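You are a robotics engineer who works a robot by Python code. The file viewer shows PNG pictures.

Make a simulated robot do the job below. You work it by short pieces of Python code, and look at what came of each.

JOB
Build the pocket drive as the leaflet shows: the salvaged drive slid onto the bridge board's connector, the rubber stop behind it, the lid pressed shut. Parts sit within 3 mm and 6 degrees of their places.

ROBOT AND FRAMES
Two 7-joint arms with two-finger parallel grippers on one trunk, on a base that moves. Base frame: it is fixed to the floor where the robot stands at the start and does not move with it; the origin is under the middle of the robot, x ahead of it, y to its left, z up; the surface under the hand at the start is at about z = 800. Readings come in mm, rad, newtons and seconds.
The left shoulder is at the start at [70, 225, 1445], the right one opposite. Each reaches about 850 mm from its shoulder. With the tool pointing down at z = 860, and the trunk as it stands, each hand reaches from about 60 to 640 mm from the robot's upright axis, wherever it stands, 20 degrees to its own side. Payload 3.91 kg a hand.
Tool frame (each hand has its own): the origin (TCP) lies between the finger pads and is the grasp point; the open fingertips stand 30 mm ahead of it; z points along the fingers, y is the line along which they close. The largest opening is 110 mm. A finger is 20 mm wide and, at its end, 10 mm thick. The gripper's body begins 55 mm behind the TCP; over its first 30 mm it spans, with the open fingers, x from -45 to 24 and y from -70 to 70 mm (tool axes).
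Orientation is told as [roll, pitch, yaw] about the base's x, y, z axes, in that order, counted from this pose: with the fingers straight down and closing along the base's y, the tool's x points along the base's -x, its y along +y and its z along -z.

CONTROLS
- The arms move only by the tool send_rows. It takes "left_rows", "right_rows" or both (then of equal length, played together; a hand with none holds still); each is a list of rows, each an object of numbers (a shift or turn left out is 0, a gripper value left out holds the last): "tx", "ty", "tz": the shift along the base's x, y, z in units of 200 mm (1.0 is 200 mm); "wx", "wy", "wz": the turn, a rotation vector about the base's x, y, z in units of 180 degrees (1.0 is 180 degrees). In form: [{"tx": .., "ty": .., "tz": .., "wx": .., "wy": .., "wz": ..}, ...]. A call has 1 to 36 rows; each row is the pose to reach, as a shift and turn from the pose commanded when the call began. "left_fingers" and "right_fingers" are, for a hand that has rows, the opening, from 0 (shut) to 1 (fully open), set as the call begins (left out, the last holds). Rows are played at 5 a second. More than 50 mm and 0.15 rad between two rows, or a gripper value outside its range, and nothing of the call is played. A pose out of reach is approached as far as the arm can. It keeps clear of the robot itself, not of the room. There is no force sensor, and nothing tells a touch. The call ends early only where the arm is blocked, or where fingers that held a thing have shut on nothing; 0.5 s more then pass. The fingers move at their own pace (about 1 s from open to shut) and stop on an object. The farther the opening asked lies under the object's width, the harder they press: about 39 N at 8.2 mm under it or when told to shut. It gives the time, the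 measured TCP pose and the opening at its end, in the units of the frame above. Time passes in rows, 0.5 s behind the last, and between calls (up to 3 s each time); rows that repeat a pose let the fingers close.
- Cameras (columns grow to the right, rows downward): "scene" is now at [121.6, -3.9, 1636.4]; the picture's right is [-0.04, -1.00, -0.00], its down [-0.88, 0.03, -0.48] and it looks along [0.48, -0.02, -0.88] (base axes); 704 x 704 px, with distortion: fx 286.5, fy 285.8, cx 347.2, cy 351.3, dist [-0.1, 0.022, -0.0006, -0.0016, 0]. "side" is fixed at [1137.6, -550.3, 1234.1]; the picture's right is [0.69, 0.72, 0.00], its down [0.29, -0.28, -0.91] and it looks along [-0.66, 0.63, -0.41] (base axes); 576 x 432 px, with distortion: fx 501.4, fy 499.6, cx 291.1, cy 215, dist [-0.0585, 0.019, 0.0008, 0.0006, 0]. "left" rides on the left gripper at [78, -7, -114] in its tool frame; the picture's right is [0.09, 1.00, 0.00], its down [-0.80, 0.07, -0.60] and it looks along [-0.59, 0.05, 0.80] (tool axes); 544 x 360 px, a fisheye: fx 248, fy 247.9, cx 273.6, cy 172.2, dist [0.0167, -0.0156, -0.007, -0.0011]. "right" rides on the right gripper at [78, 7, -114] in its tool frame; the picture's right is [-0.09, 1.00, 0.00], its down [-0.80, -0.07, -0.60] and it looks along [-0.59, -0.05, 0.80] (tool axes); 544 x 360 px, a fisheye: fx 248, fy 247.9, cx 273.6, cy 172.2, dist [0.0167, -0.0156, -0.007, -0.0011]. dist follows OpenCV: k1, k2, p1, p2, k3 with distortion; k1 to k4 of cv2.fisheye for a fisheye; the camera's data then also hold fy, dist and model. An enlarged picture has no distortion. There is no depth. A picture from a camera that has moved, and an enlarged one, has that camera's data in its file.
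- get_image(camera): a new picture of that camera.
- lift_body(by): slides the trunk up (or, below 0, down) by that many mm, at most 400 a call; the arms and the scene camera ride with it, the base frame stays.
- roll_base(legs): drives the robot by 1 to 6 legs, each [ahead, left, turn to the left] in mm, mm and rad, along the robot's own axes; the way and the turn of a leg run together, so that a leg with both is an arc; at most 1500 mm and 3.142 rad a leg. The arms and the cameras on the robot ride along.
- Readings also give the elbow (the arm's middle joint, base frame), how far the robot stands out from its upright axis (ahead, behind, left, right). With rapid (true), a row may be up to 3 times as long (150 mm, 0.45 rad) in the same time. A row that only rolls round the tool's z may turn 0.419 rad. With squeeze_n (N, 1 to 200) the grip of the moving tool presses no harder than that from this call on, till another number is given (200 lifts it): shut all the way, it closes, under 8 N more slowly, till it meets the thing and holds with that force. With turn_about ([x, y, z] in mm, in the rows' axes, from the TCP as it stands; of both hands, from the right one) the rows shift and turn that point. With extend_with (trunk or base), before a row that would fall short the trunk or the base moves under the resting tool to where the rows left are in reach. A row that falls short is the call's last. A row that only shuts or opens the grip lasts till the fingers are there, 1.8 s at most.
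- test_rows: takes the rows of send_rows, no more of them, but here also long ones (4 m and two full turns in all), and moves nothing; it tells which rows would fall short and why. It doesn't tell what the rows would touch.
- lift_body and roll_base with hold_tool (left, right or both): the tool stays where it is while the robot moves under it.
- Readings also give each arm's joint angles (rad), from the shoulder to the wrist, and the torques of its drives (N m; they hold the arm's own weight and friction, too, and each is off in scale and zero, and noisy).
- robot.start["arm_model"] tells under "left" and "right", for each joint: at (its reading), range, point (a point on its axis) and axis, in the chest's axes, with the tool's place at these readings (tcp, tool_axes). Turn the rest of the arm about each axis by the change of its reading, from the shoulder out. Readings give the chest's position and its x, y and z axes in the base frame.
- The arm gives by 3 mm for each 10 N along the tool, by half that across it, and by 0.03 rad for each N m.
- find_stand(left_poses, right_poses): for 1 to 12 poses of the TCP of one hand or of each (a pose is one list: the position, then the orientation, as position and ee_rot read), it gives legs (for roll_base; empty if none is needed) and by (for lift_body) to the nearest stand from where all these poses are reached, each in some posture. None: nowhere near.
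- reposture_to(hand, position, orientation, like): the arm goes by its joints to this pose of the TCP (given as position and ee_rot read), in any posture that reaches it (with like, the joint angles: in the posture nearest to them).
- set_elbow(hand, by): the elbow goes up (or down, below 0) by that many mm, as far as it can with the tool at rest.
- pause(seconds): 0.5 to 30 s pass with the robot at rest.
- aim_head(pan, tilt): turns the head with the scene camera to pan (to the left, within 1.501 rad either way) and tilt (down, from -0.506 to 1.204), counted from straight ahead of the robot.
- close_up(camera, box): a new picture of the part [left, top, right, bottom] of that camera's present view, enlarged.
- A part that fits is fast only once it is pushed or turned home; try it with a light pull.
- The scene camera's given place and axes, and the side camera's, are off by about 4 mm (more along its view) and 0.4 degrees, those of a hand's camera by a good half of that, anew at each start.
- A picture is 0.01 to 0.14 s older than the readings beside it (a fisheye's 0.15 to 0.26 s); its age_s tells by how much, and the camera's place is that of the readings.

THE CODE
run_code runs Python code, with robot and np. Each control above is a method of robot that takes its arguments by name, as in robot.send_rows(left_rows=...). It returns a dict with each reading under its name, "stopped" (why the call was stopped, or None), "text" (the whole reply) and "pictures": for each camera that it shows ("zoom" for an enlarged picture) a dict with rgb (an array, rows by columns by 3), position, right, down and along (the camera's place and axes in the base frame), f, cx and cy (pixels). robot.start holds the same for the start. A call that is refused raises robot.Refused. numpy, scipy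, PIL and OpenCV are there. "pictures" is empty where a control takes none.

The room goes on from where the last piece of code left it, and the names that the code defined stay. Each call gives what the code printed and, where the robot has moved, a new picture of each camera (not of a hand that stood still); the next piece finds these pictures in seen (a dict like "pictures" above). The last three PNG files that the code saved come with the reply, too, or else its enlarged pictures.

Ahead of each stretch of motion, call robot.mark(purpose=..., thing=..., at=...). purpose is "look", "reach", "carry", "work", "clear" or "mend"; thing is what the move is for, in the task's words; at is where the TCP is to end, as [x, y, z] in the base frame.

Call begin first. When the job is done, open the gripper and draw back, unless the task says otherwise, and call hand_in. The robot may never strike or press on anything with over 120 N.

Request:
begin()

```text
The code runs in /workdir/runs/start0.
t: 0.0
left_position: [421.9, 131.6, 1012.4]
left_ee_rot: [0.001, 0.003, 0.0]
left_gripper_width: 110.1
left_joint angles: [-0.052, -0.086, -0.119, 1.827, -0.408, -1.803, 0.513]
left_joint torques: [7.82, -2.94, -0.68, 8.61, -0.04, -0.01, -0.09]
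left_elbow: [73.9, 197.3, 1145.7]
right_position: [477.4, -212.2, 1128.7]
right_ee_rot: [0.001, 0.003, -0.001]
right_gripper_width: 109.9
right_joint angles: [1.496, 0.808, -1.634, 1.728, -1.461, -0.072, 2.489]
right_joint torques: [16.13, 1.19, 7.62, -0.06, -0.05, 0.13, 0.21]
right_elbow: [289.8, -426.6, 1425.0]
trunk travel left (down, up): [-940.0, 0.0]
robot x, y, heading: [2.3, -1.4, 0.004]
stands out: [538.0, 265.0, 283.0, 498.0]
chest position: [5.1, -0.9, 1444.9]
chest axes: [[1.0, 0.0, -0.0036], [0.0, 1.0, 0.0009], [0.0036, -0.0009, 1.0]]
head pan, tilt: [-0.037, 1.07]
at 0 s; pictures: scene, right, left, side
```

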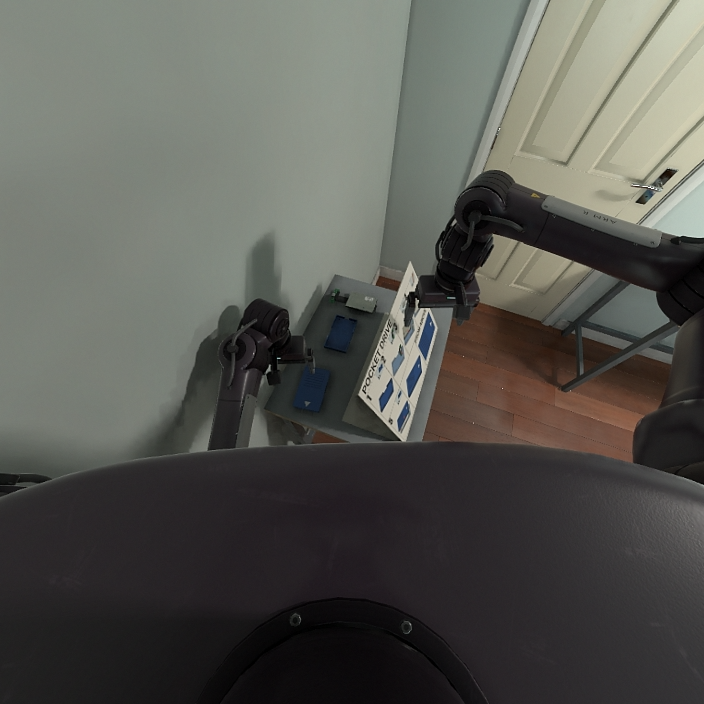

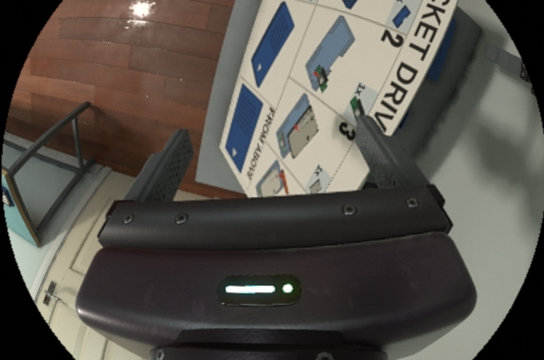

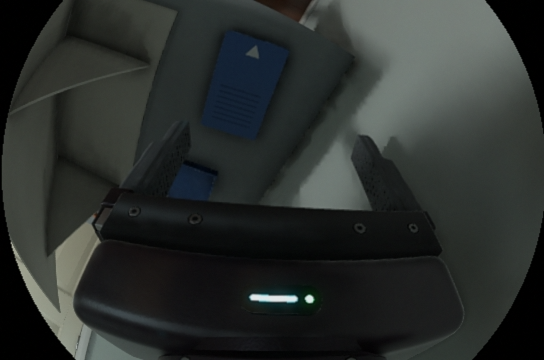

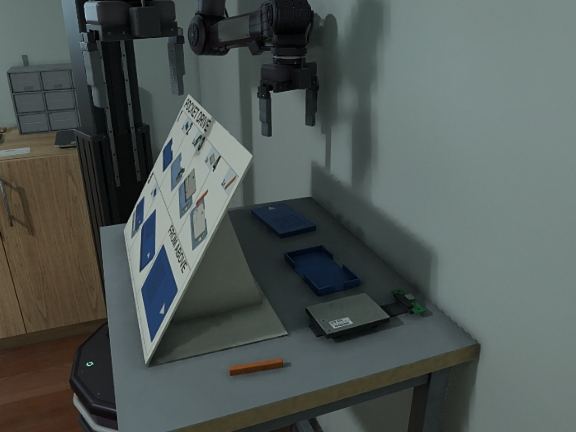

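```python
from PIL import Image
import cv2
def save(p,name,scale=1):
    im=Image.fromarray(p['rgb'])
    if scale!=1: im=im.resize((int(im.width*scale),int(im.height*scale)),Image.LANCZOS)
    im.save(name)
r=robot.close_up(camera='scene',box=[340,250,460,450])
p=r['pictures']['zoom']; print({k:v for k,v in p.items() if k!='rgb'},p['rgb'].shape); print(r['text'])
save(p,'a.png')
r=robot.close_up(camera='right',box=[210,0,450,210])
save(r['pictures']['zoom'],'b.png')
r=robot.close_up(camera='side',box=[110,90,270,370])
save(r['pictures']['zoom'],'c.png')
print(robot.start.keys())
print(robot.start['arm_model'])
```

```text
{'position': array([ 121.6,   -3.9, 1636.4]), 'right': array([-3.740e-02, -9.993e-01, -7.000e-04]), 'down': array([-0.8779,  0.0332, -0.4777]), 'along': array([ 0.4774, -0.0172, -0.8785]), 'f': 977.2, 'cx': 166.0, 'cy': 356.2, 'age_s': 0.023} (704, 704, 3)
3.41 times; it has an f, cx and cy of its own
dict_keys(['stopped', 'text', 't', 'left_position', 'left_ee_rot', 'left_gripper_width', 'left_joint angles', 'left_joint torques', 'left_elbow', 'right_position', 'right_ee_rot', 'right_gripper_width', 'right_joint angles', 'right_joint torques', 'right_elbow', 'trunk travel left (down, up)', 'robot x, y, heading', 'stands out', 'chest position', 'chest axes', 'head pan, tilt', 'pictures', 'arm_model'])
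{'left': {'at': [-0.05184, -0.0857, -0.11816, 1.82823, -0.40876, -1.8024, 0.51278], 'range': [[-1.15192, 2.96706], [-0.40143, 2.56563], [-2.56563, 2.56563], [0.03491, 2.51327], [-1.46608, 1.46608], [-2.00713, 2.00713], [-3.00197, 3.00197]], 'point': [[64.8, 156.2, 0.3], [64.8, 226.2, 0.2], [60.5, 218.5, -89.3], [70.2, 197.9, -299.0], [351.3, 169.6, -256.7], [414.8, 133.7, -239.1], [415.2, 133.7, -294.1]], 'axis': [[0.0, -1.0, 0.0009], [0.9988, 0.0, -0.0483], [0.0481, 0.0864, 0.9951], [-0.1137, -0.9893, 0.0914], [-0.2061, 0.1135, 0.9719], [-0.4907, -0.8713, -0.0023], [-0.0062, 0.0009, 1.0]], 'slides': [False, False, False, False, False, False, False], 'tcp': [416.0, 133.6, -429.1], 'tool_axes': [[-1.0, 0.0, -0.0062], [0.0, 1.0, -0.0009], [0.0062, -0.0009, -1.0]]}, 'right': {'at': [1.49592, 0.80756, -1.6338, 1.7277, -1.46136, -0.07156, 2.48866], 'range': [[-1.15192, 2.96706], [-0.40143, 2.56563], [-2.56563, 2.56563], [0.03491, 2.51327], [-1.46608, 1.46608], [-2.00713, 2.00713], [-3.00197, 3.00197]], 'point': [[64.8, -153.8, 0.6], [64.8, -223.8, 0.6], [126.9, -288.8, -3.8], [286.0, -426.8, -16.3], [472.3, -212.5, -47.7], [468.6, -209.3, -122.6], [468.9, -209.4, -177.6]], 'axis': [[0.0, -1.0, 0.0009], [-0.0712, -0.0008, -0.9975], [0.6895, -0.7226, -0.0486], [0.1165, 0.0444, 0.9922], [0.7927, -0.606, -0.0659], [0.6075, 0.7943, 0.0032], [0.0063, -0.0008, -1.0]], 'slides': [False, False, False, False, False, False, False], 'tcp': [469.8, -209.5, -312.6], 'tool_axes': [[-1.0, 0.0, -0.0063], [0.0001, 1.0, -0.0008], [0.0063, -0.0008, -1.0]]}}
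at 0 s; pictures: a.png, b.png, c.png
```

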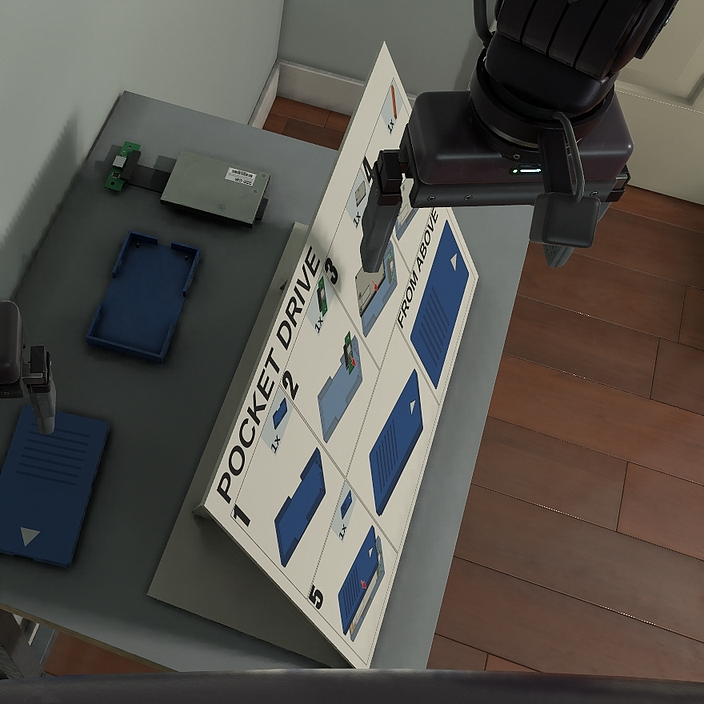

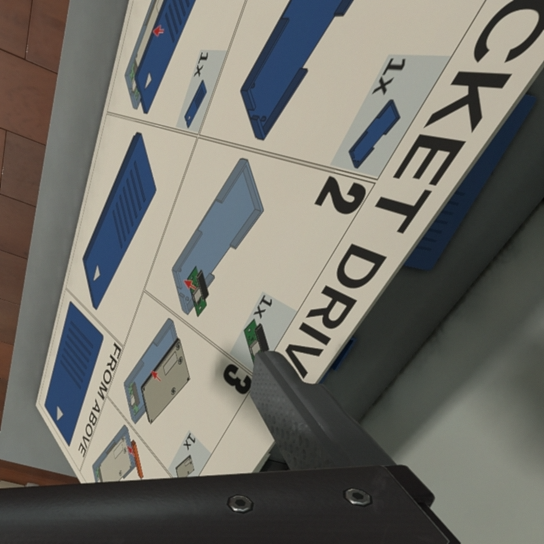

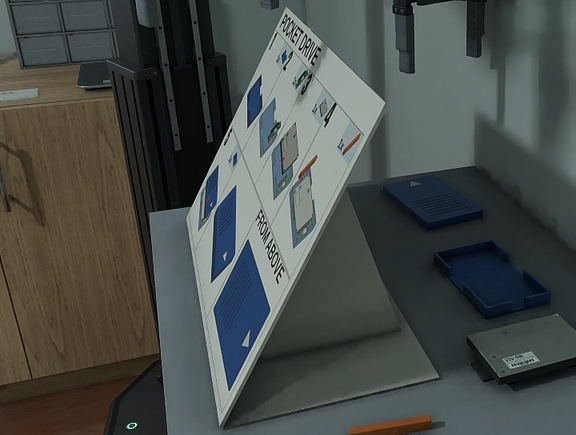

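```python
def cu(cam,box,name=None,scale=1):
    p=robot.close_up(camera=cam,box=box)['pictures']['zoom']
    if name: save(p,name,scale)
    return p
p1=cu('right',[290,5,380,95],'a.png',1.5)
p2=cu('right',[255,85,335,165],'b.png',1.5)
p3=cu('right',[235,140,315,220],'c.png',1.5)
```

```text
at 0 s; pictures: a.png, b.png, c.png
```

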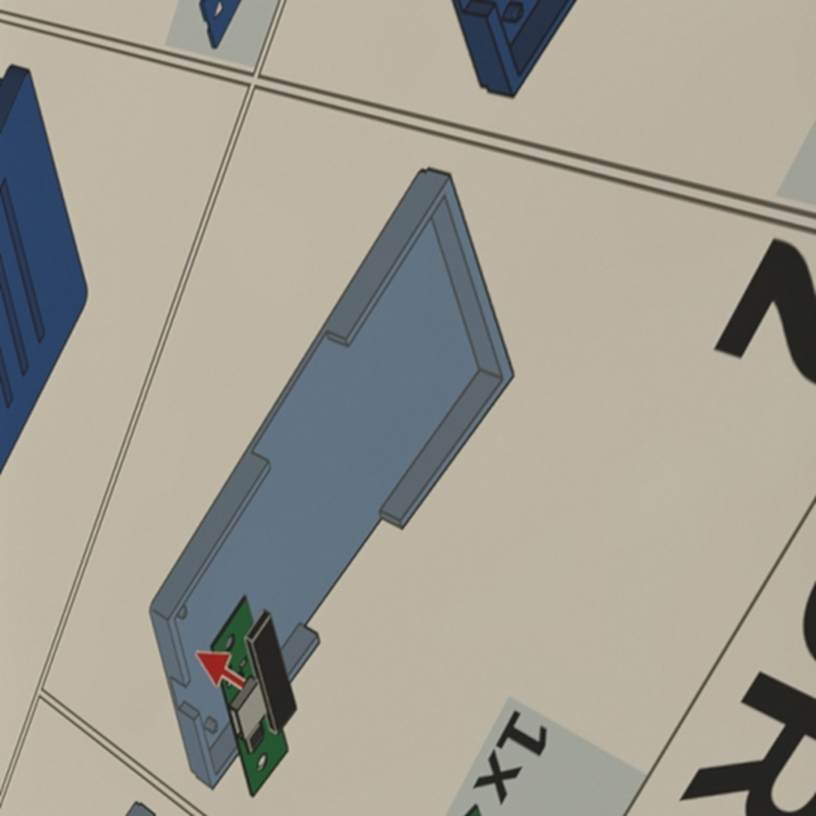

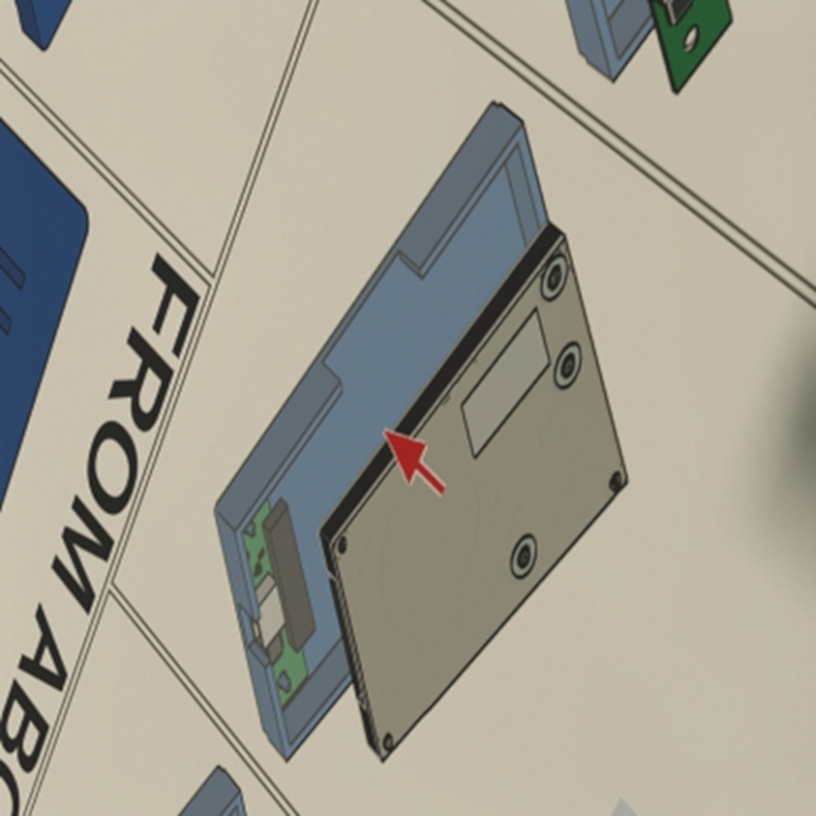

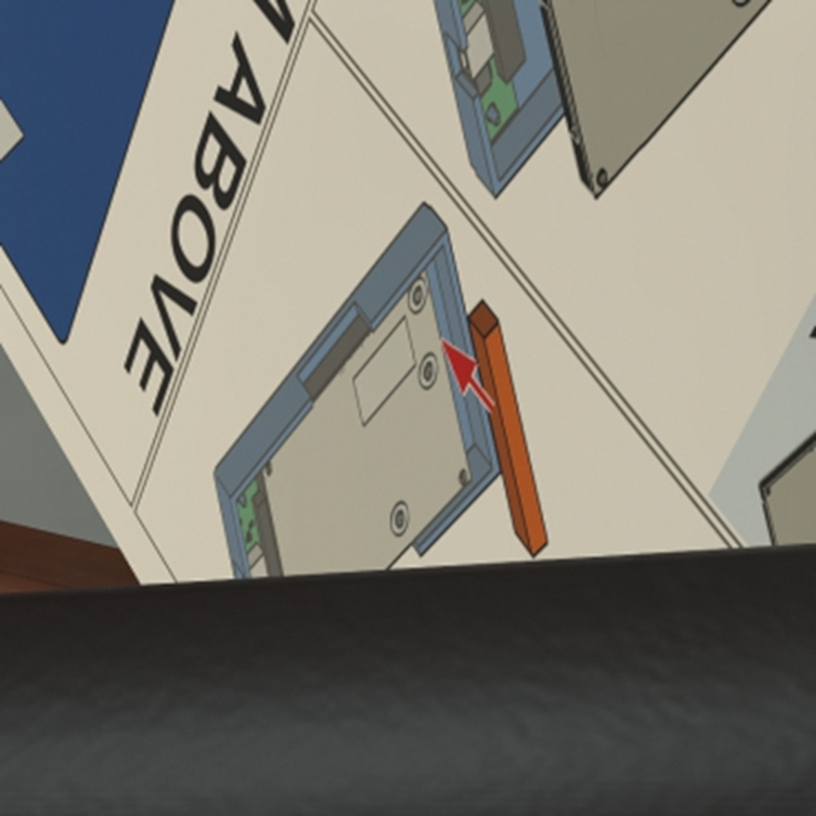

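```python
s1=cu('scene',[325,270,385,330],'a.png',1.3)
s2=cu('scene',[310,305,370,365],'b.png',1.3)
s3=cu('side',[295,260,435,365],'c.png',1.8)
```

```text
at 0 s; pictures: a.png, b.png, c.png
```

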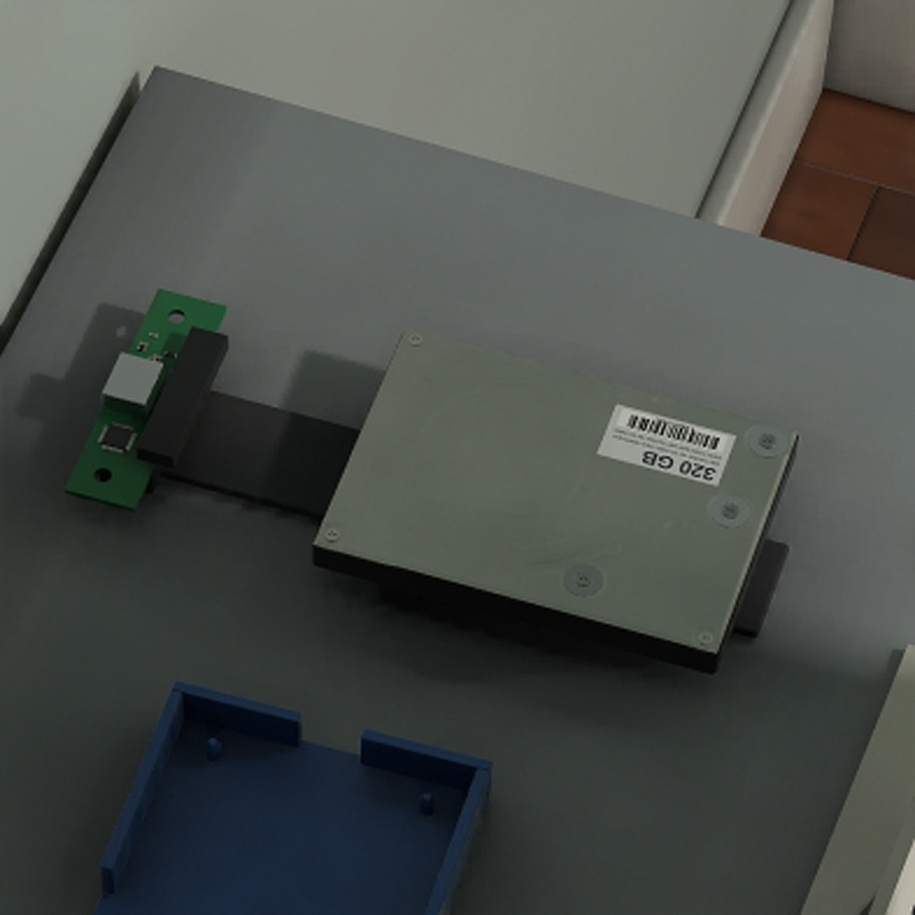

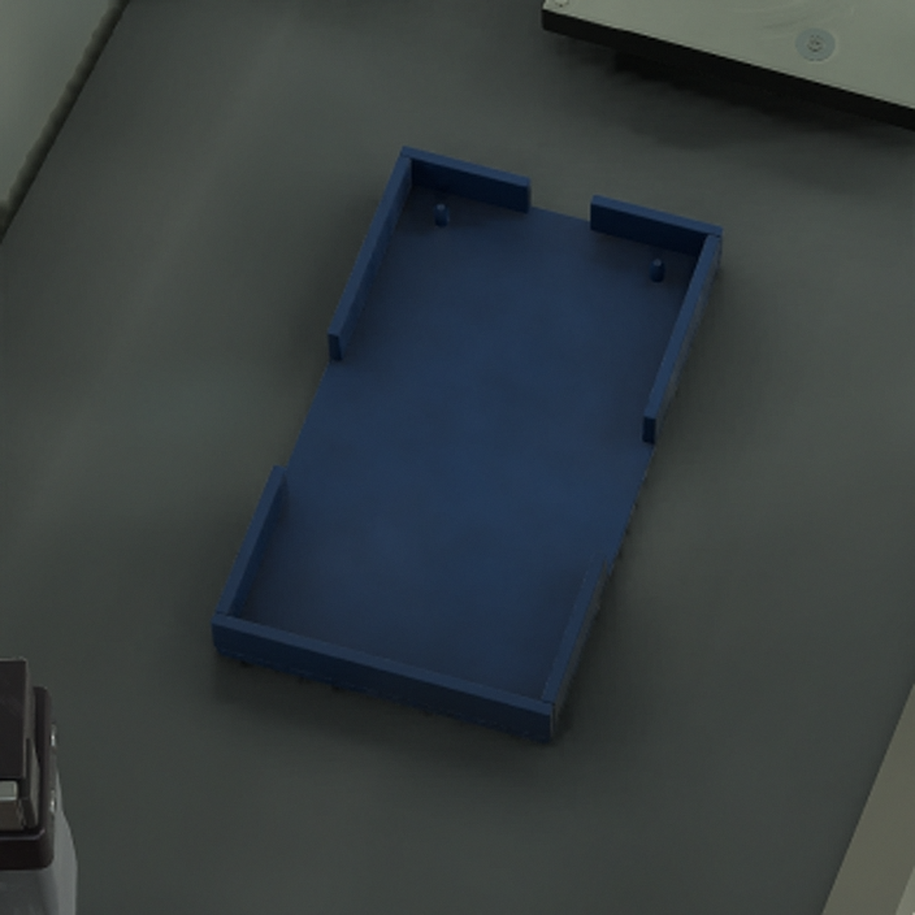

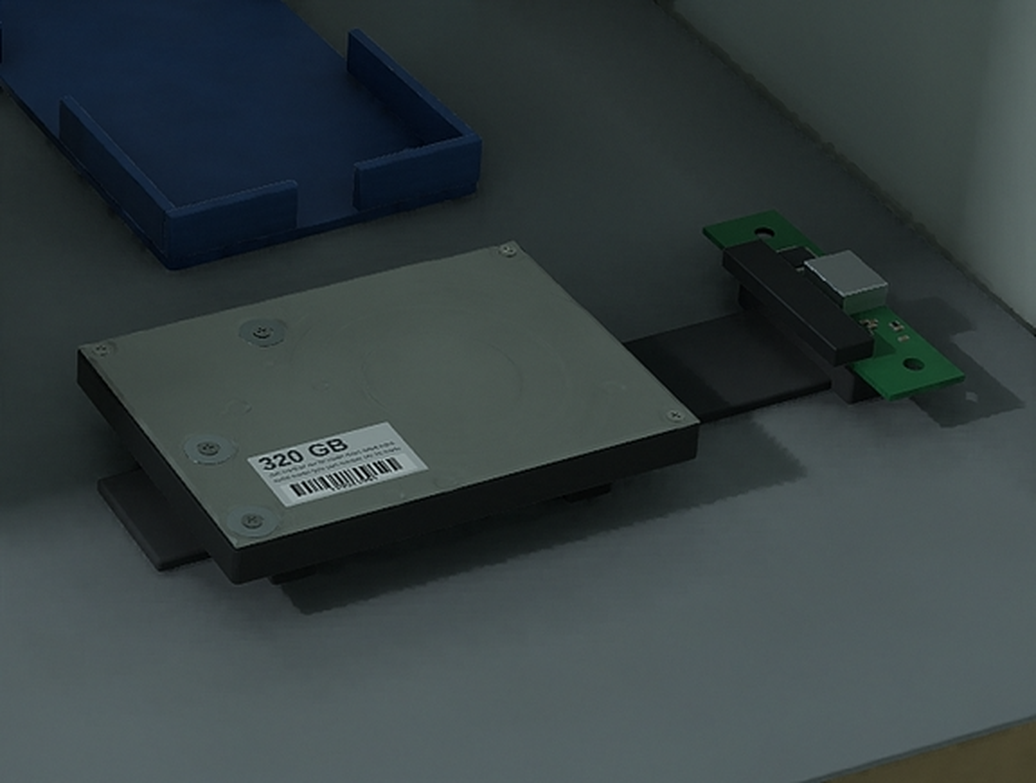

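```python
def bright(rgb,g=0.6):
    return (255*(rgb/255.0)**g).astype(np.uint8)
def cub(cam,box,name=None,scale=1,g=0.6):
    p=robot.close_up(camera=cam,box=box)['pictures']['zoom']
    if name: save({'rgb':bright(p['rgb'],g)},name,scale)
    return p
q1=cub('right',[250,0,310,60],'a.png',1.5,1)
q2=cub('side',[235,190,365,305],'b.png',1.8)
q3=cub('left',[185,15,315,150],'c.png',1.6)
```

```text
at 0 s; pictures: a.png, b.png, c.png
```

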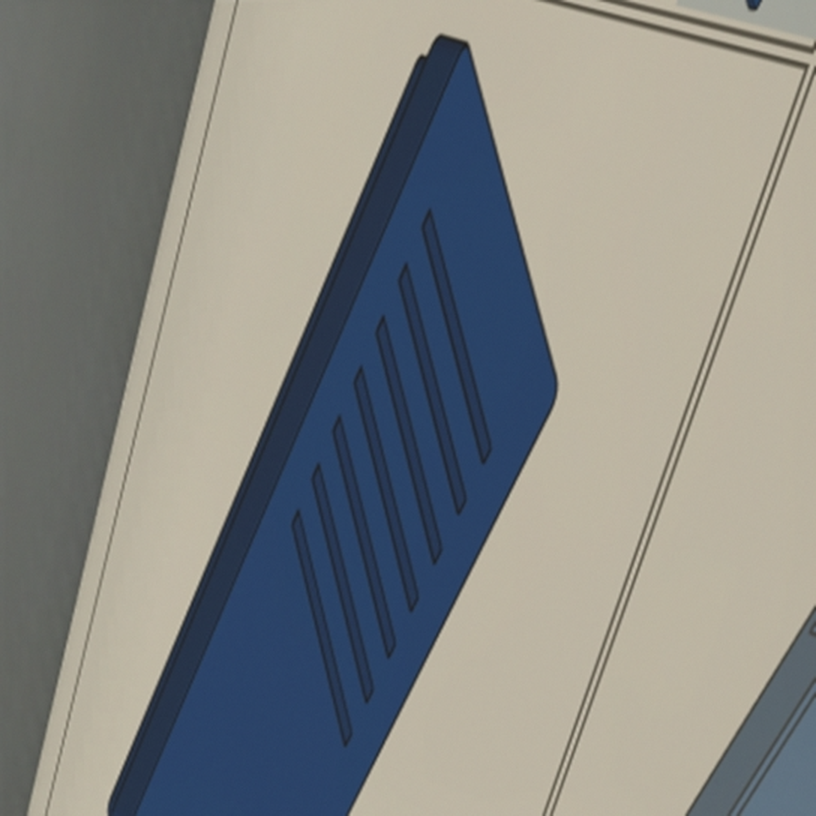

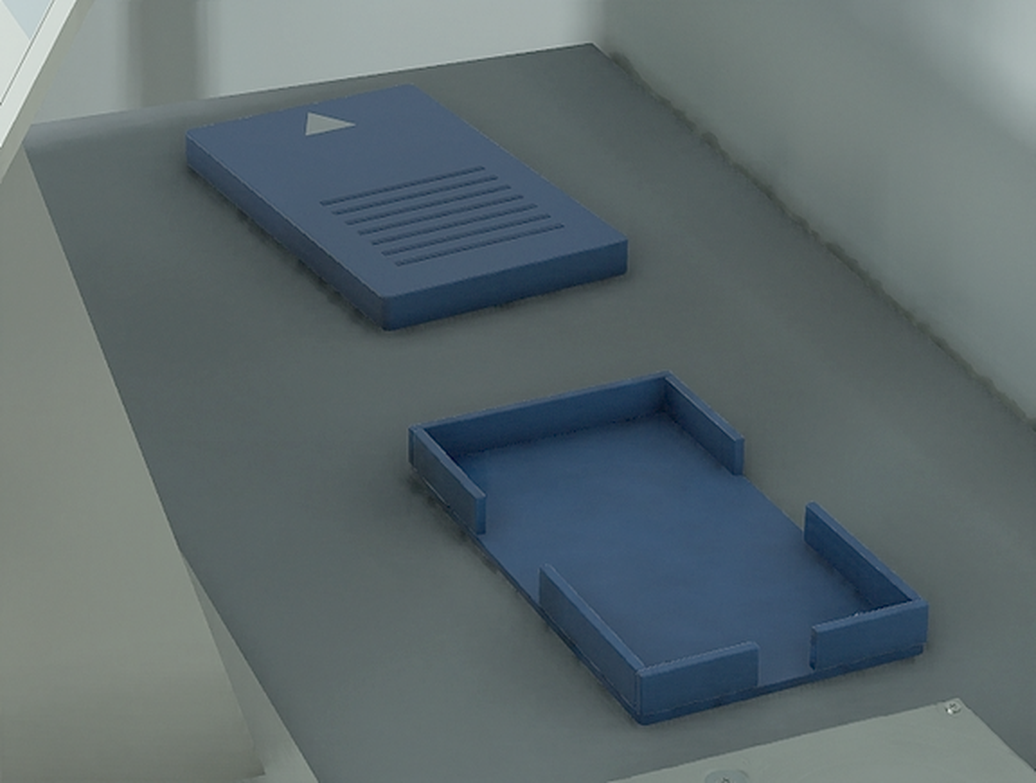

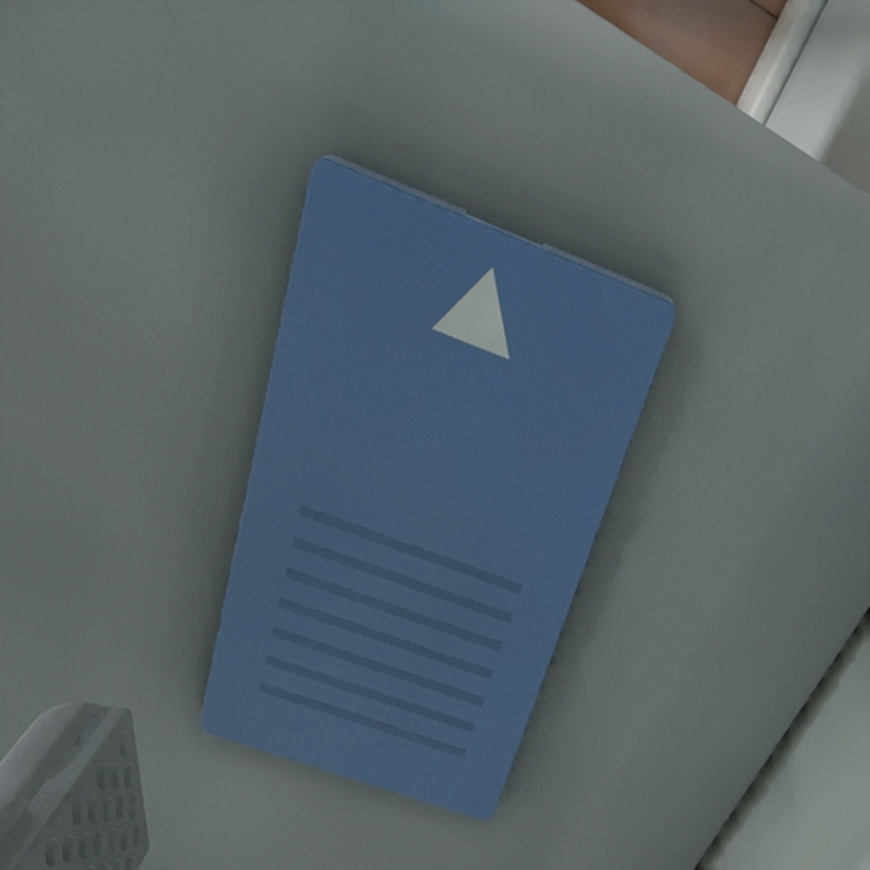

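```python
q4=cub('scene',[375,385,430,440],'a.png',1.3,1)
q5=cub('side',[210,330,310,405],'b.png',1.8)
q6=cub('side',[360,272,440,332],'c.png',1.8)
```

```text
at 0 s; pictures: a.png, b.png, c.png
```

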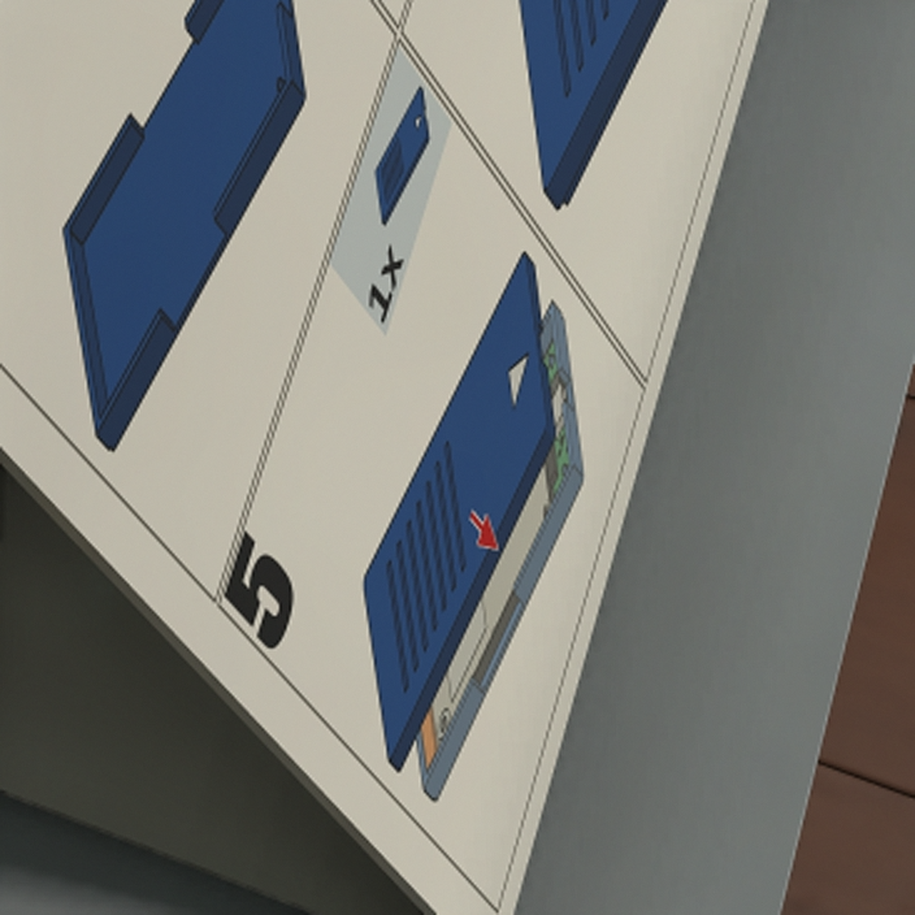

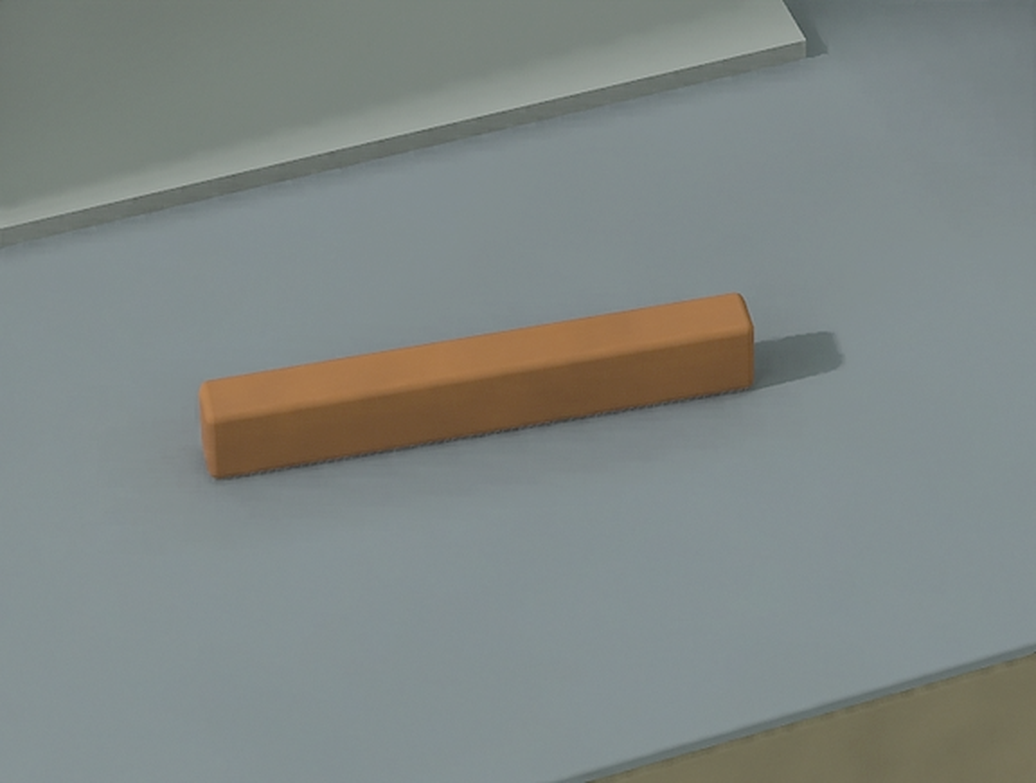

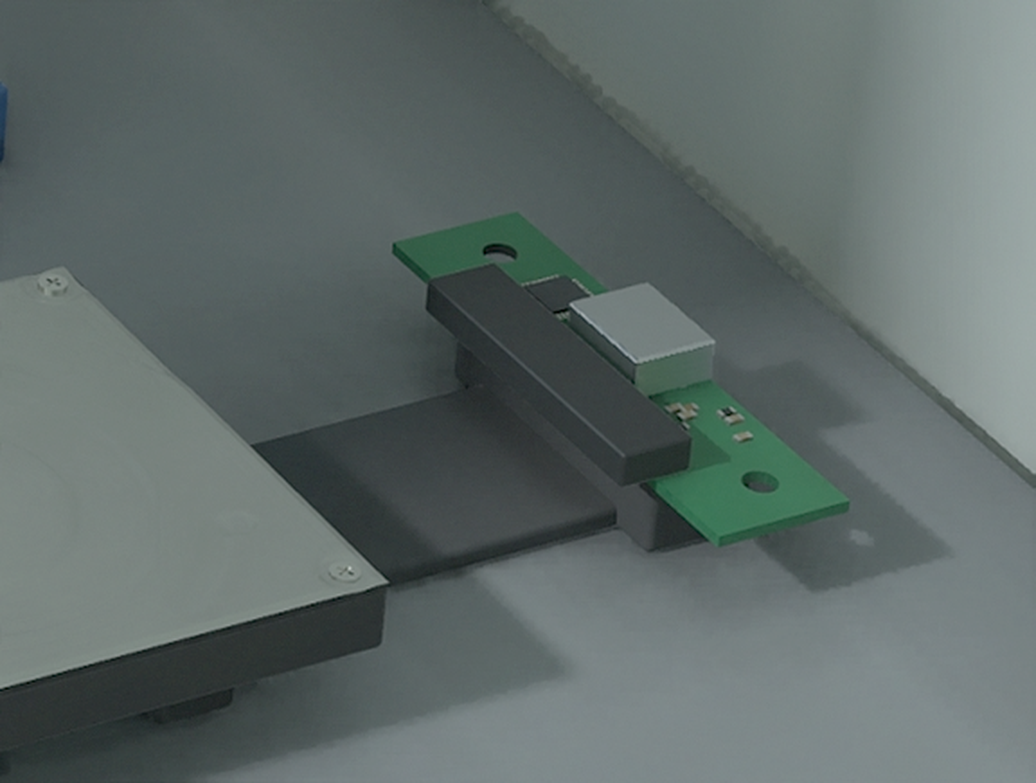

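```python
np.set_printoptions(precision=2,suppress=True)
from scipy.spatial.transform import Rotation as Rot
from scipy.optimize import least_squares
def ray(p,u,v,sc=1):
    u=(u+.5)/sc-.5; v=(v+.5)/sc-.5
    d=np.array(p['along'])+np.array(p['right'])*(u-p['cx'])/p['f']+np.array(p['down'])*(v-p['cy'])/p['f']
    return np.array(p['position'],float),d/np.linalg.norm(d)
def onz(p,u,v,z,sc=1):
    o,d=ray(p,u,v,sc); return o+d*(z-o[2])/d[2]
def proj(p,X,sc=1):
    d=np.asarray(X,float)-np.array(p['position'])
    z=d@np.array(p['along'])
    u=p['cx']+p['f']*(d@np.array(p['right']))/z; v=p['cy']+p['f']*(d@np.array(p['down']))/z
    return np.stack([(u+.5)*sc-.5,(v+.5)*sc-.5],-1)
def tri(*rays):
    A=np.zeros((3,3));b=np.zeros(3)
    for o,d in rays:
        M=np.eye(3)-np.outer(d,d);A+=M;b+=M@o
    X=np.linalg.solve(A,b)
    return X,[float(np.linalg.norm(np.cross(X-o,d))) for o,d in rays]
pts={
'tray FL top':(ray(s2,403,147,1.3),ray(q2,927,602,1.8)),
'tray FR top':(ray(s2,722,228,1.3),ray(q2,640,676,1.8)),
'tray BL top':(ray(s2,212,620,1.3),ray(q2,668,372,1.8)),
'tray BR top':(ray(s2,552,711,1.3),ray(q2,409,427,1.8)),
'drv a':(ray(s1,404,331,1.3),ray(s3,699,422,1.8)),
'drv b':(ray(s1,798,432,1.3),ray(s3,236,549,1.8)),
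'drv c':(ray(s1,717,653,1.3),ray(s3,78,348,1.8)),
'drv d':(ray(s1,313,544,1.3),ray(s3,514,241,1.8)),
'brd h1':(ray(s1,176,317,1.3),ray(q6,760,482,1.8)),
'brd h2':(ray(s1,103,475,1.3),ray(q6,500,252,1.8)),
'brd c1':(ray(s1,160,289,1.3),ray(q6,849,502,1.8)),
'brd c2':(ray(s1,227,307,1.3),ray(q6,720,539,1.8)),
'brd c3':(ray(s1,136,508,1.3),ray(q6,393,244,1.8)),
'brd c4':(ray(s1,65,490,1.3),ray(q6,516,212,1.8)),
'con 1':(ray(s1,229,336,1.3),ray(q6,625,458,1.8)),
'con 2':(ray(s1,194,327,1.3),ray(q6,690,438,1.8)),
'con 3':(ray(s1,174,458,1.3),ray(q6,428,283,1.8)),
'con 4':(ray(s1,139,449,1.3),ray(q6,493,264,1.8)),
'usb 1':(ray(s1,122,352,1.3),ray(q6,714,342,1.8)),
'usb 2':(ray(s1,163,363,1.3),ray(q6,637,362,1.8)),
'usb 3':(ray(s1,144,405,1.3),ray(q6,570,303,1.8)),
'usb 4':(ray(s1,103,394,1.3),ray(q6,647,283,1.8)),
'lid tip':(ray(q3,492,268,1.6),ray(q2,310,112,1.8)),
'lid t2':(ray(q3,432,328,1.6),ray(q2,305,136,1.8)),
'lid t3':(ray(q3,510,359,1.6),ray(q2,356,125,1.8)),
}
P={}
for k,v in pts.items():
    X,e=tri(*v);P[k]=X;print(k,X,np.array(e))
print({k:v for k,v in robot.start['pictures']['left'].items() if k!='rgb'})
print({k:v for k,v in q3.items() if k!='rgb'})
```

```text
tray FL top [716.97  11.8  813.57] [0.9 0.9]
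tray FR top [691.76 -60.76 813.46] [0.72 0.72]
tray BL top [592.94  55.86 812.63] [0.93 0.93]
tray BR top [567.79 -16.99 813.12] [0.29 0.29]
drv a [816.34 -46.06 818.36] [0.94 0.94]
drv b [ 781.54 -139.12  818.88] [0.52 0.52]
drv c [ 717.33 -114.45  818.61] [0.45 0.45]
drv d [752.51 -21.59 818.2 ] [0.9 0.9]
brd h1 [828.9    9.53 811.06] [1.12 1.12]
brd h2 [780.52  28.13 811.07] [1.05 1.05]
brd c1 [838.05  13.36 811.04] [1.07 1.07]
brd c2 [831.8  -3.1 810.9] [1.06 1.06]
brd c3 [770.4   20.37 810.95] [0.97 0.97]
brd c4 [776.49  37.33 810.84] [1.07 1.07]
con 1 [818.82  -3.32 815.4 ] [1. 1.]
con 2 [821.83   5.17 815.55] [1.01 1.01]
con 3 [781.88  10.85 815.08] [1. 1.]
con 4 [784.95  19.36 815.25] [0.83 0.83]
usb 1 [813.59  22.76 816.56] [1.21 1.21]
usb 2 [809.75  12.8  816.59] [1.23 1.23]
usb 3 [797.14  17.7  816.43] [1.13 1.13]
usb 4 [800.99  27.67 816.44] [1.02 1.02]
lid tip [387.13 107.75 809.89] [1.13 1.13]
lid t2 [399.96  94.63 809.53] [0.8 0.8]
lid t3 [404.65 112.24 809.45] [0.66 0.66]
{'position': array([ 345.6,  124.4, 1126.5]), 'right': array([-0.09,  1.  ,  0.  ]), 'down': array([0.8 , 0.07, 0.59]), 'along': array([ 0.59,  0.05, -0.81]), 'f': 248.0, 'cx': 273.6, 'cy': 172.2, 'fy': 247.9, 'dist': array([ 0.02, -0.02, -0.01, -0.  ]), 'model': 'fisheye', 'age_s': 0.26}
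{'position': array([ 345.6,  124.4, 1126.5]), 'right': array([-0.09,  1.  ,  0.  ]), 'down': array([0.8 , 0.07, 0.59]), 'along': array([ 0.59,  0.05, -0.81]), 'f': 797.1, 'cx': 367.8, 'cy': 615.6, 'age_s': 0.26}
at 0 s; pictures: none, as the robot has not moved
```

```python
w1=cub('scene',[240,245,460,465],'a.png',1.5)
w2=cub('side',[60,70,520,430],'b.png',2)
w3=cub('scene',[100,150,700,650],'c.png',1.5)
```

```text
at 0 s; pictures: a.png, b.png, c.png
```

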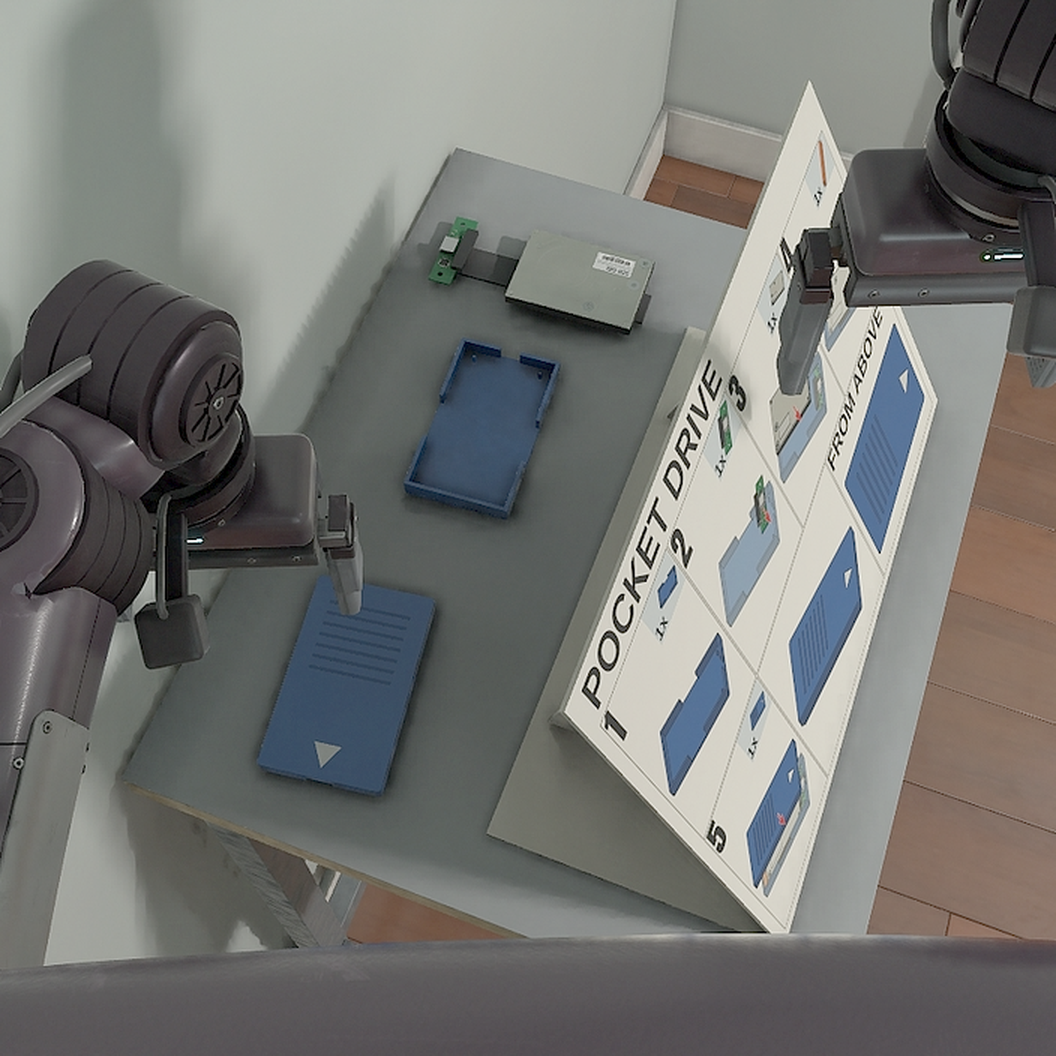

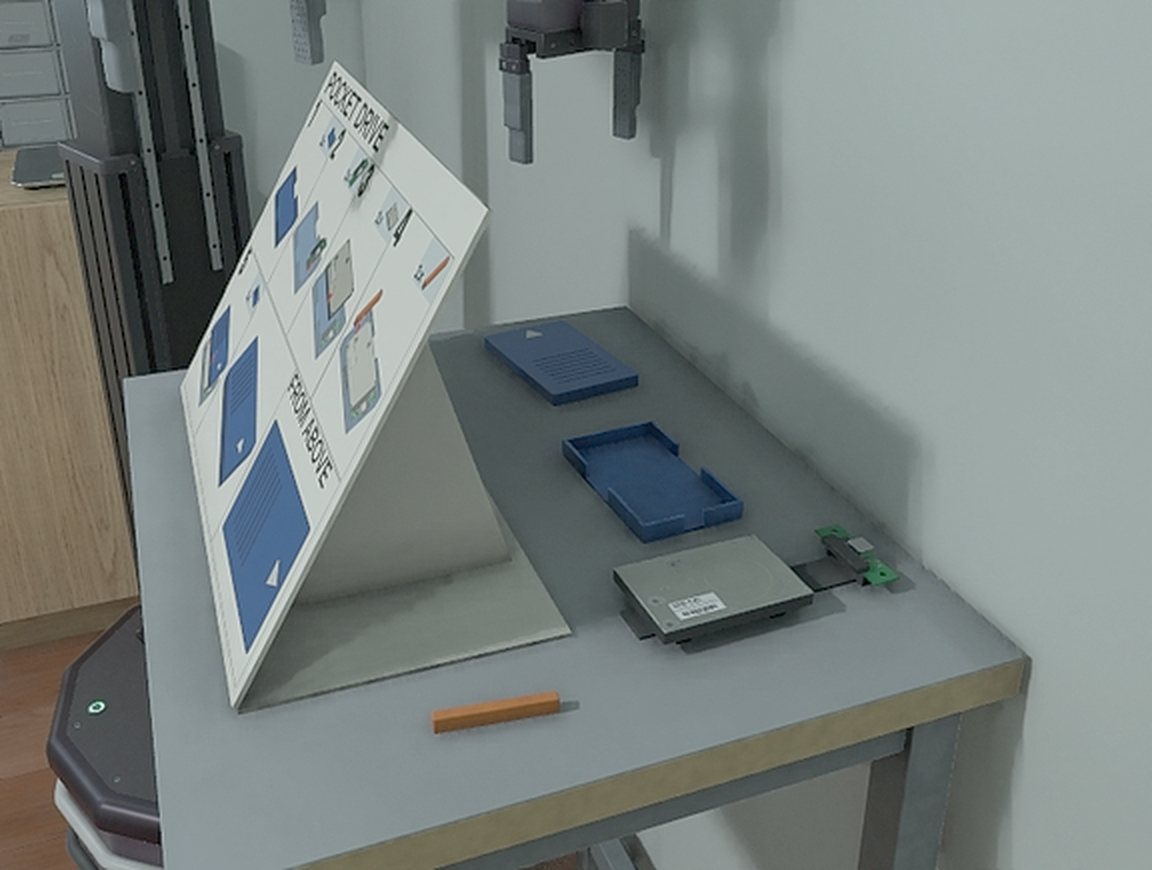

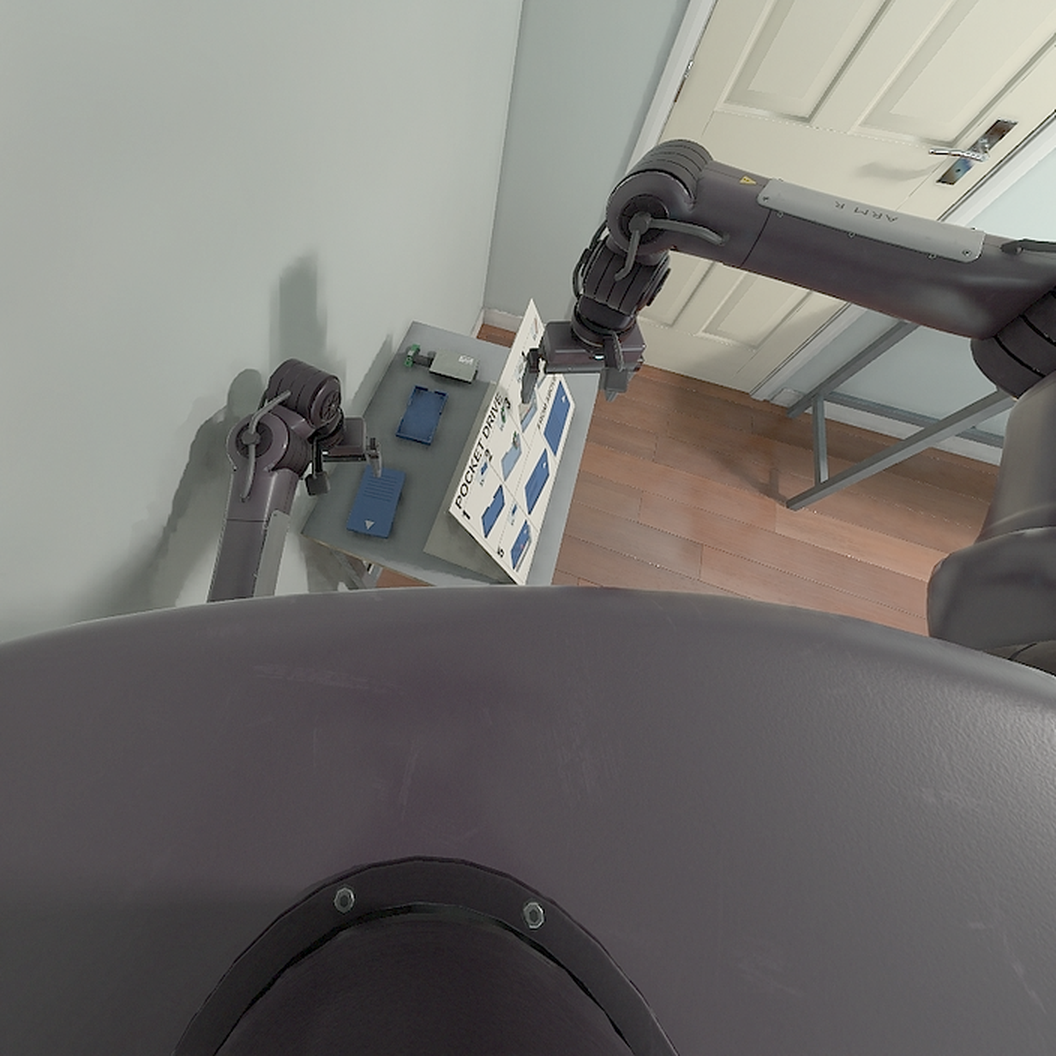

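```python
pts={
'tab far L':(ray(w1,456,149,1.5),ray(w2,1028,657,2)),
'tab near L':(ray(w1,125,780,1.5),ray(w2,627,307,2)),
'leaf top far':(ray(w1,809,81,1.5),ray(w2,487,209,2)),
'leaf top near':(ray(w1,563,712,1.5),ray(w2,335,61,2)),
'leaf bot far':(ray(w1,936,402,1.5),ray(w2,232,706,2)),
'leaf bot near':(ray(w1,785,935,1.5),ray(w2,181,386,2)),
'foot far L':(ray(w1,688,327,1.5),ray(w2,570,632,2)),
}
for k,v in pts.items():
    X,e=tri(*v);P[k]=X;print(k,X,np.array(e))
for k,(p,u,v,z,sc) in {'tab near R':(w2,123,379,800,2),'tab R2':(w2,163,868,800,2),'tab R3':(w1,1010,310,800,1.5),'tab R4':(w1,866,930,800,1.5),'tab far2':(w2,290,868,800,2),'tab far3':(w1,745,230,800,1.5),'tab near2':(w1,510,936,800,1.5),'foot near L':(w1,487,833,803,1.5),
 'stop b1':(q5,217,479,800,1.8),'stop b2':(q5,752,387,800,1.8),'wall corner':(w1,663,155,0,1.5),'door':(w3,750,395,0,1.5),'legs1':(w3,787,505,0,1.5),'legs2':(w3,792,415,0,1.5)}.items():
    P[k]=onz(p,u,v,z,sc);print(k,P[k])
d=P['tab far L']-P['tab near L'];TH=np.arctan2(d[1],d[0]);print(np.degrees(TH))
eu=np.array([np.cos(TH),np.sin(TH),0]);ev=np.array([-np.sin(TH),np.cos(TH),0])
def T(X): X=np.asarray(X,float);return np.array([X@eu,X@ev,X[2]])
for k,v in P.items(): print(k,T(v))
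for k in ['left_position','left_elbow','right_position','right_elbow']: print(k,T(robot.start[k]))
```

```text
tab far L [922.84  14.25 798.86] [0.5 0.5]
tab near L [388.31 238.64 796.32] [0.46 0.46]
leaf top far [ 714.12 -201.97 1064.91] [0.57 0.57]
leaf top near [ 327.58  -34.06 1063.16] [0.12 0.12]
leaf bot far [ 651.84 -337.77  805.98] [0.4 0.4]
leaf bot near [ 272.9  -173.51  807.95] [0.04 0.04]
foot far L [ 728.66 -161.79  803.13] [0.73 0.73]
tab near R [ 209.55 -195.55  800.  ]
tab R2 [ 721.31 -411.29  800.  ]
tab R3 [ 738.19 -414.37  800.  ]
tab R4 [ 275.43 -225.04  800.  ]
tab far2 [ 761.44 -369.78  800.  ]
tab far3 [ 825.91 -217.57  800.  ]
tab near2 [280.04  -7.49 800.  ]
foot near L [342.9    4.72 803.  ]
stop b1 [ 738.71 -269.12  800.  ]
stop b2 [ 771.71 -211.77  800.  ]
wall corner [1662.08 -306.71    0.  ]
door [ 1195.67 -1449.61     0.  ]
legs1 [  682.79 -1398.79     0.  ]
legs2 [ 1086.11 -1591.17     0.  ]
-22.771384258509325
tray FL top [656.52 288.39 813.57]
tray FR top [661.36 211.72 813.46]
tray BL top [525.1  281.01 812.63]
tray BR top [530.11 204.1  813.12]
drv a [770.54 273.5  818.36]
drv b [774.47 174.22 818.88]
drv c [705.72 172.12 818.61]
drv d [702.22 271.35 818.2 ]
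brd h1 [760.61 329.62 811.06]
brd h2 [708.8  328.04 811.07]
brd c1 [767.55 336.69 811.04]
brd c2 [768.17 319.1  810.9 ]
brd c3 [702.47 316.97 810.95]
brd c4 [701.51 334.97 810.84]
con 1 [756.29 313.87 815.4 ]
con 2 [755.77 322.86 815.55]
con 3 [716.74 312.64 815.08]
con 4 [716.28 321.67 815.25]
usb 1 [741.37 335.89 816.56]
usb 2 [741.68 325.22 816.59]
usb 3 [728.16 324.86 816.43]
usb 4 [727.85 335.54 816.44]
lid tip [315.25 249.19 809.89]
lid t2 [332.16 242.06 809.53]
lid t3 [329.66 260.11 809.45]
tab far L [845.4  370.33 798.86]
tab near L [265.68 370.33 796.32]
leaf top far [ 736.63   90.18 1064.91]
leaf top near [ 315.23   95.39 1063.16]
leaf bot far [731.77 -59.14 805.98]
leaf bot near [318.79 -54.36 807.95]
foot far L [734.49 132.85 803.13]
tab near R [268.9 -99.2 800. ]
tab R2 [ 824.28 -100.05  800.  ]
tab R3 [841.04 -96.36 800.  ]
tab R4 [ 341.06 -100.9   800.  ]
tab far2 [845.21 -46.24 800.  ]
tab far3 [845.75 119.06 800.  ]
tab near2 [261.11 101.48 800.  ]
foot near L [314.35 137.08 803.  ]
stop b1 [785.29  37.78 800.  ]
stop b2 [793.52 103.43 800.  ]
wall corner [1651.24  360.51    0.  ]
door [1663.56 -873.83    0.  ]
legs1 [ 1170.98 -1025.49     0.  ]
legs2 [ 1617.32 -1046.76     0.  ]
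left_position [ 338.08  284.64 1012.4 ]
left_elbow [  -8.23  210.53 1145.7 ]
right_position [ 522.32  -10.88 1128.7 ]
right_elbow [ 432.33 -281.18 1425.  ]
at 0 s; pictures: none, as the robot has not moved
```

```python
def B(u,v,z): return eu*u+ev*v+np.array([0,0,z])
g1=cub('side',[180,0,370,145],'a.png',2,0.5)
g2=cub('side',[50,290,240,432],'b.png',1.6,0.5)
g3=cub('scene',[205,285,325,405],'c.png',1.4,0.5)
for z in [200,250,300,350]:
    print(z,[onz(w2,u,v,z,2)[:2].round() for u,v in [(135,605),(66,672),(48,750),(100,828),(160,845)]])
print('cabinet',T(onz(w2,5,660,0,2)),T(onz(w2,110,635,0,2)))
poses=[list(B(735,314,842))+[0,0,TH+np.pi/2],list(B(738,220,840))+[0,0,TH+np.pi/2],list(B(640,250,835))+[0,0,TH],list(B(368,257,832))+[0,0,TH]]
print(robot.find_stand(left_poses=poses)['text'])
print(robot.find_stand(left_poses=poses+[list(B(785,75,834))+[0,0,TH-np.pi/2]])['text'])
d=(B(520,250,1000)-np.array(robot.start['left_position']))/200
r=robot.test_rows(left_rows=[dict(tx=d[0],ty=d[1],tz=d[2])]);print(r)
```

```text
200 [array([-327.,  -29.]), array([-249., -162.]), array([-120., -237.]), array([  44., -244.]), array([ 114., -207.])]
250 [array([-256.,  -55.]), array([-182., -181.]), array([ -59., -252.]), array([  97., -259.]), array([ 163., -224.])]
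300 [array([-185.,  -80.]), array([-115., -199.]), array([   2., -267.]), array([ 150., -274.]), array([ 213., -240.])]
350 [array([-114., -105.]), array([ -48., -218.]), array([  62., -283.]), array([ 203., -289.]), array([ 262., -257.])]
cabinet [-510.98 -372.1     0.  ] [-518.01 -212.6     0.  ]
legs: [[450.0, -525.0, 0.0]]
by: -100.0
legs: [[450.0, -525.0, 0.0]]
by: -100.0
{'stopped': None, 'text': 'every row is in reach', 'every row is in reach': '', 'pictures': {}}
at 0 s; pictures: scene, side, a.png, b.png, c.png
```

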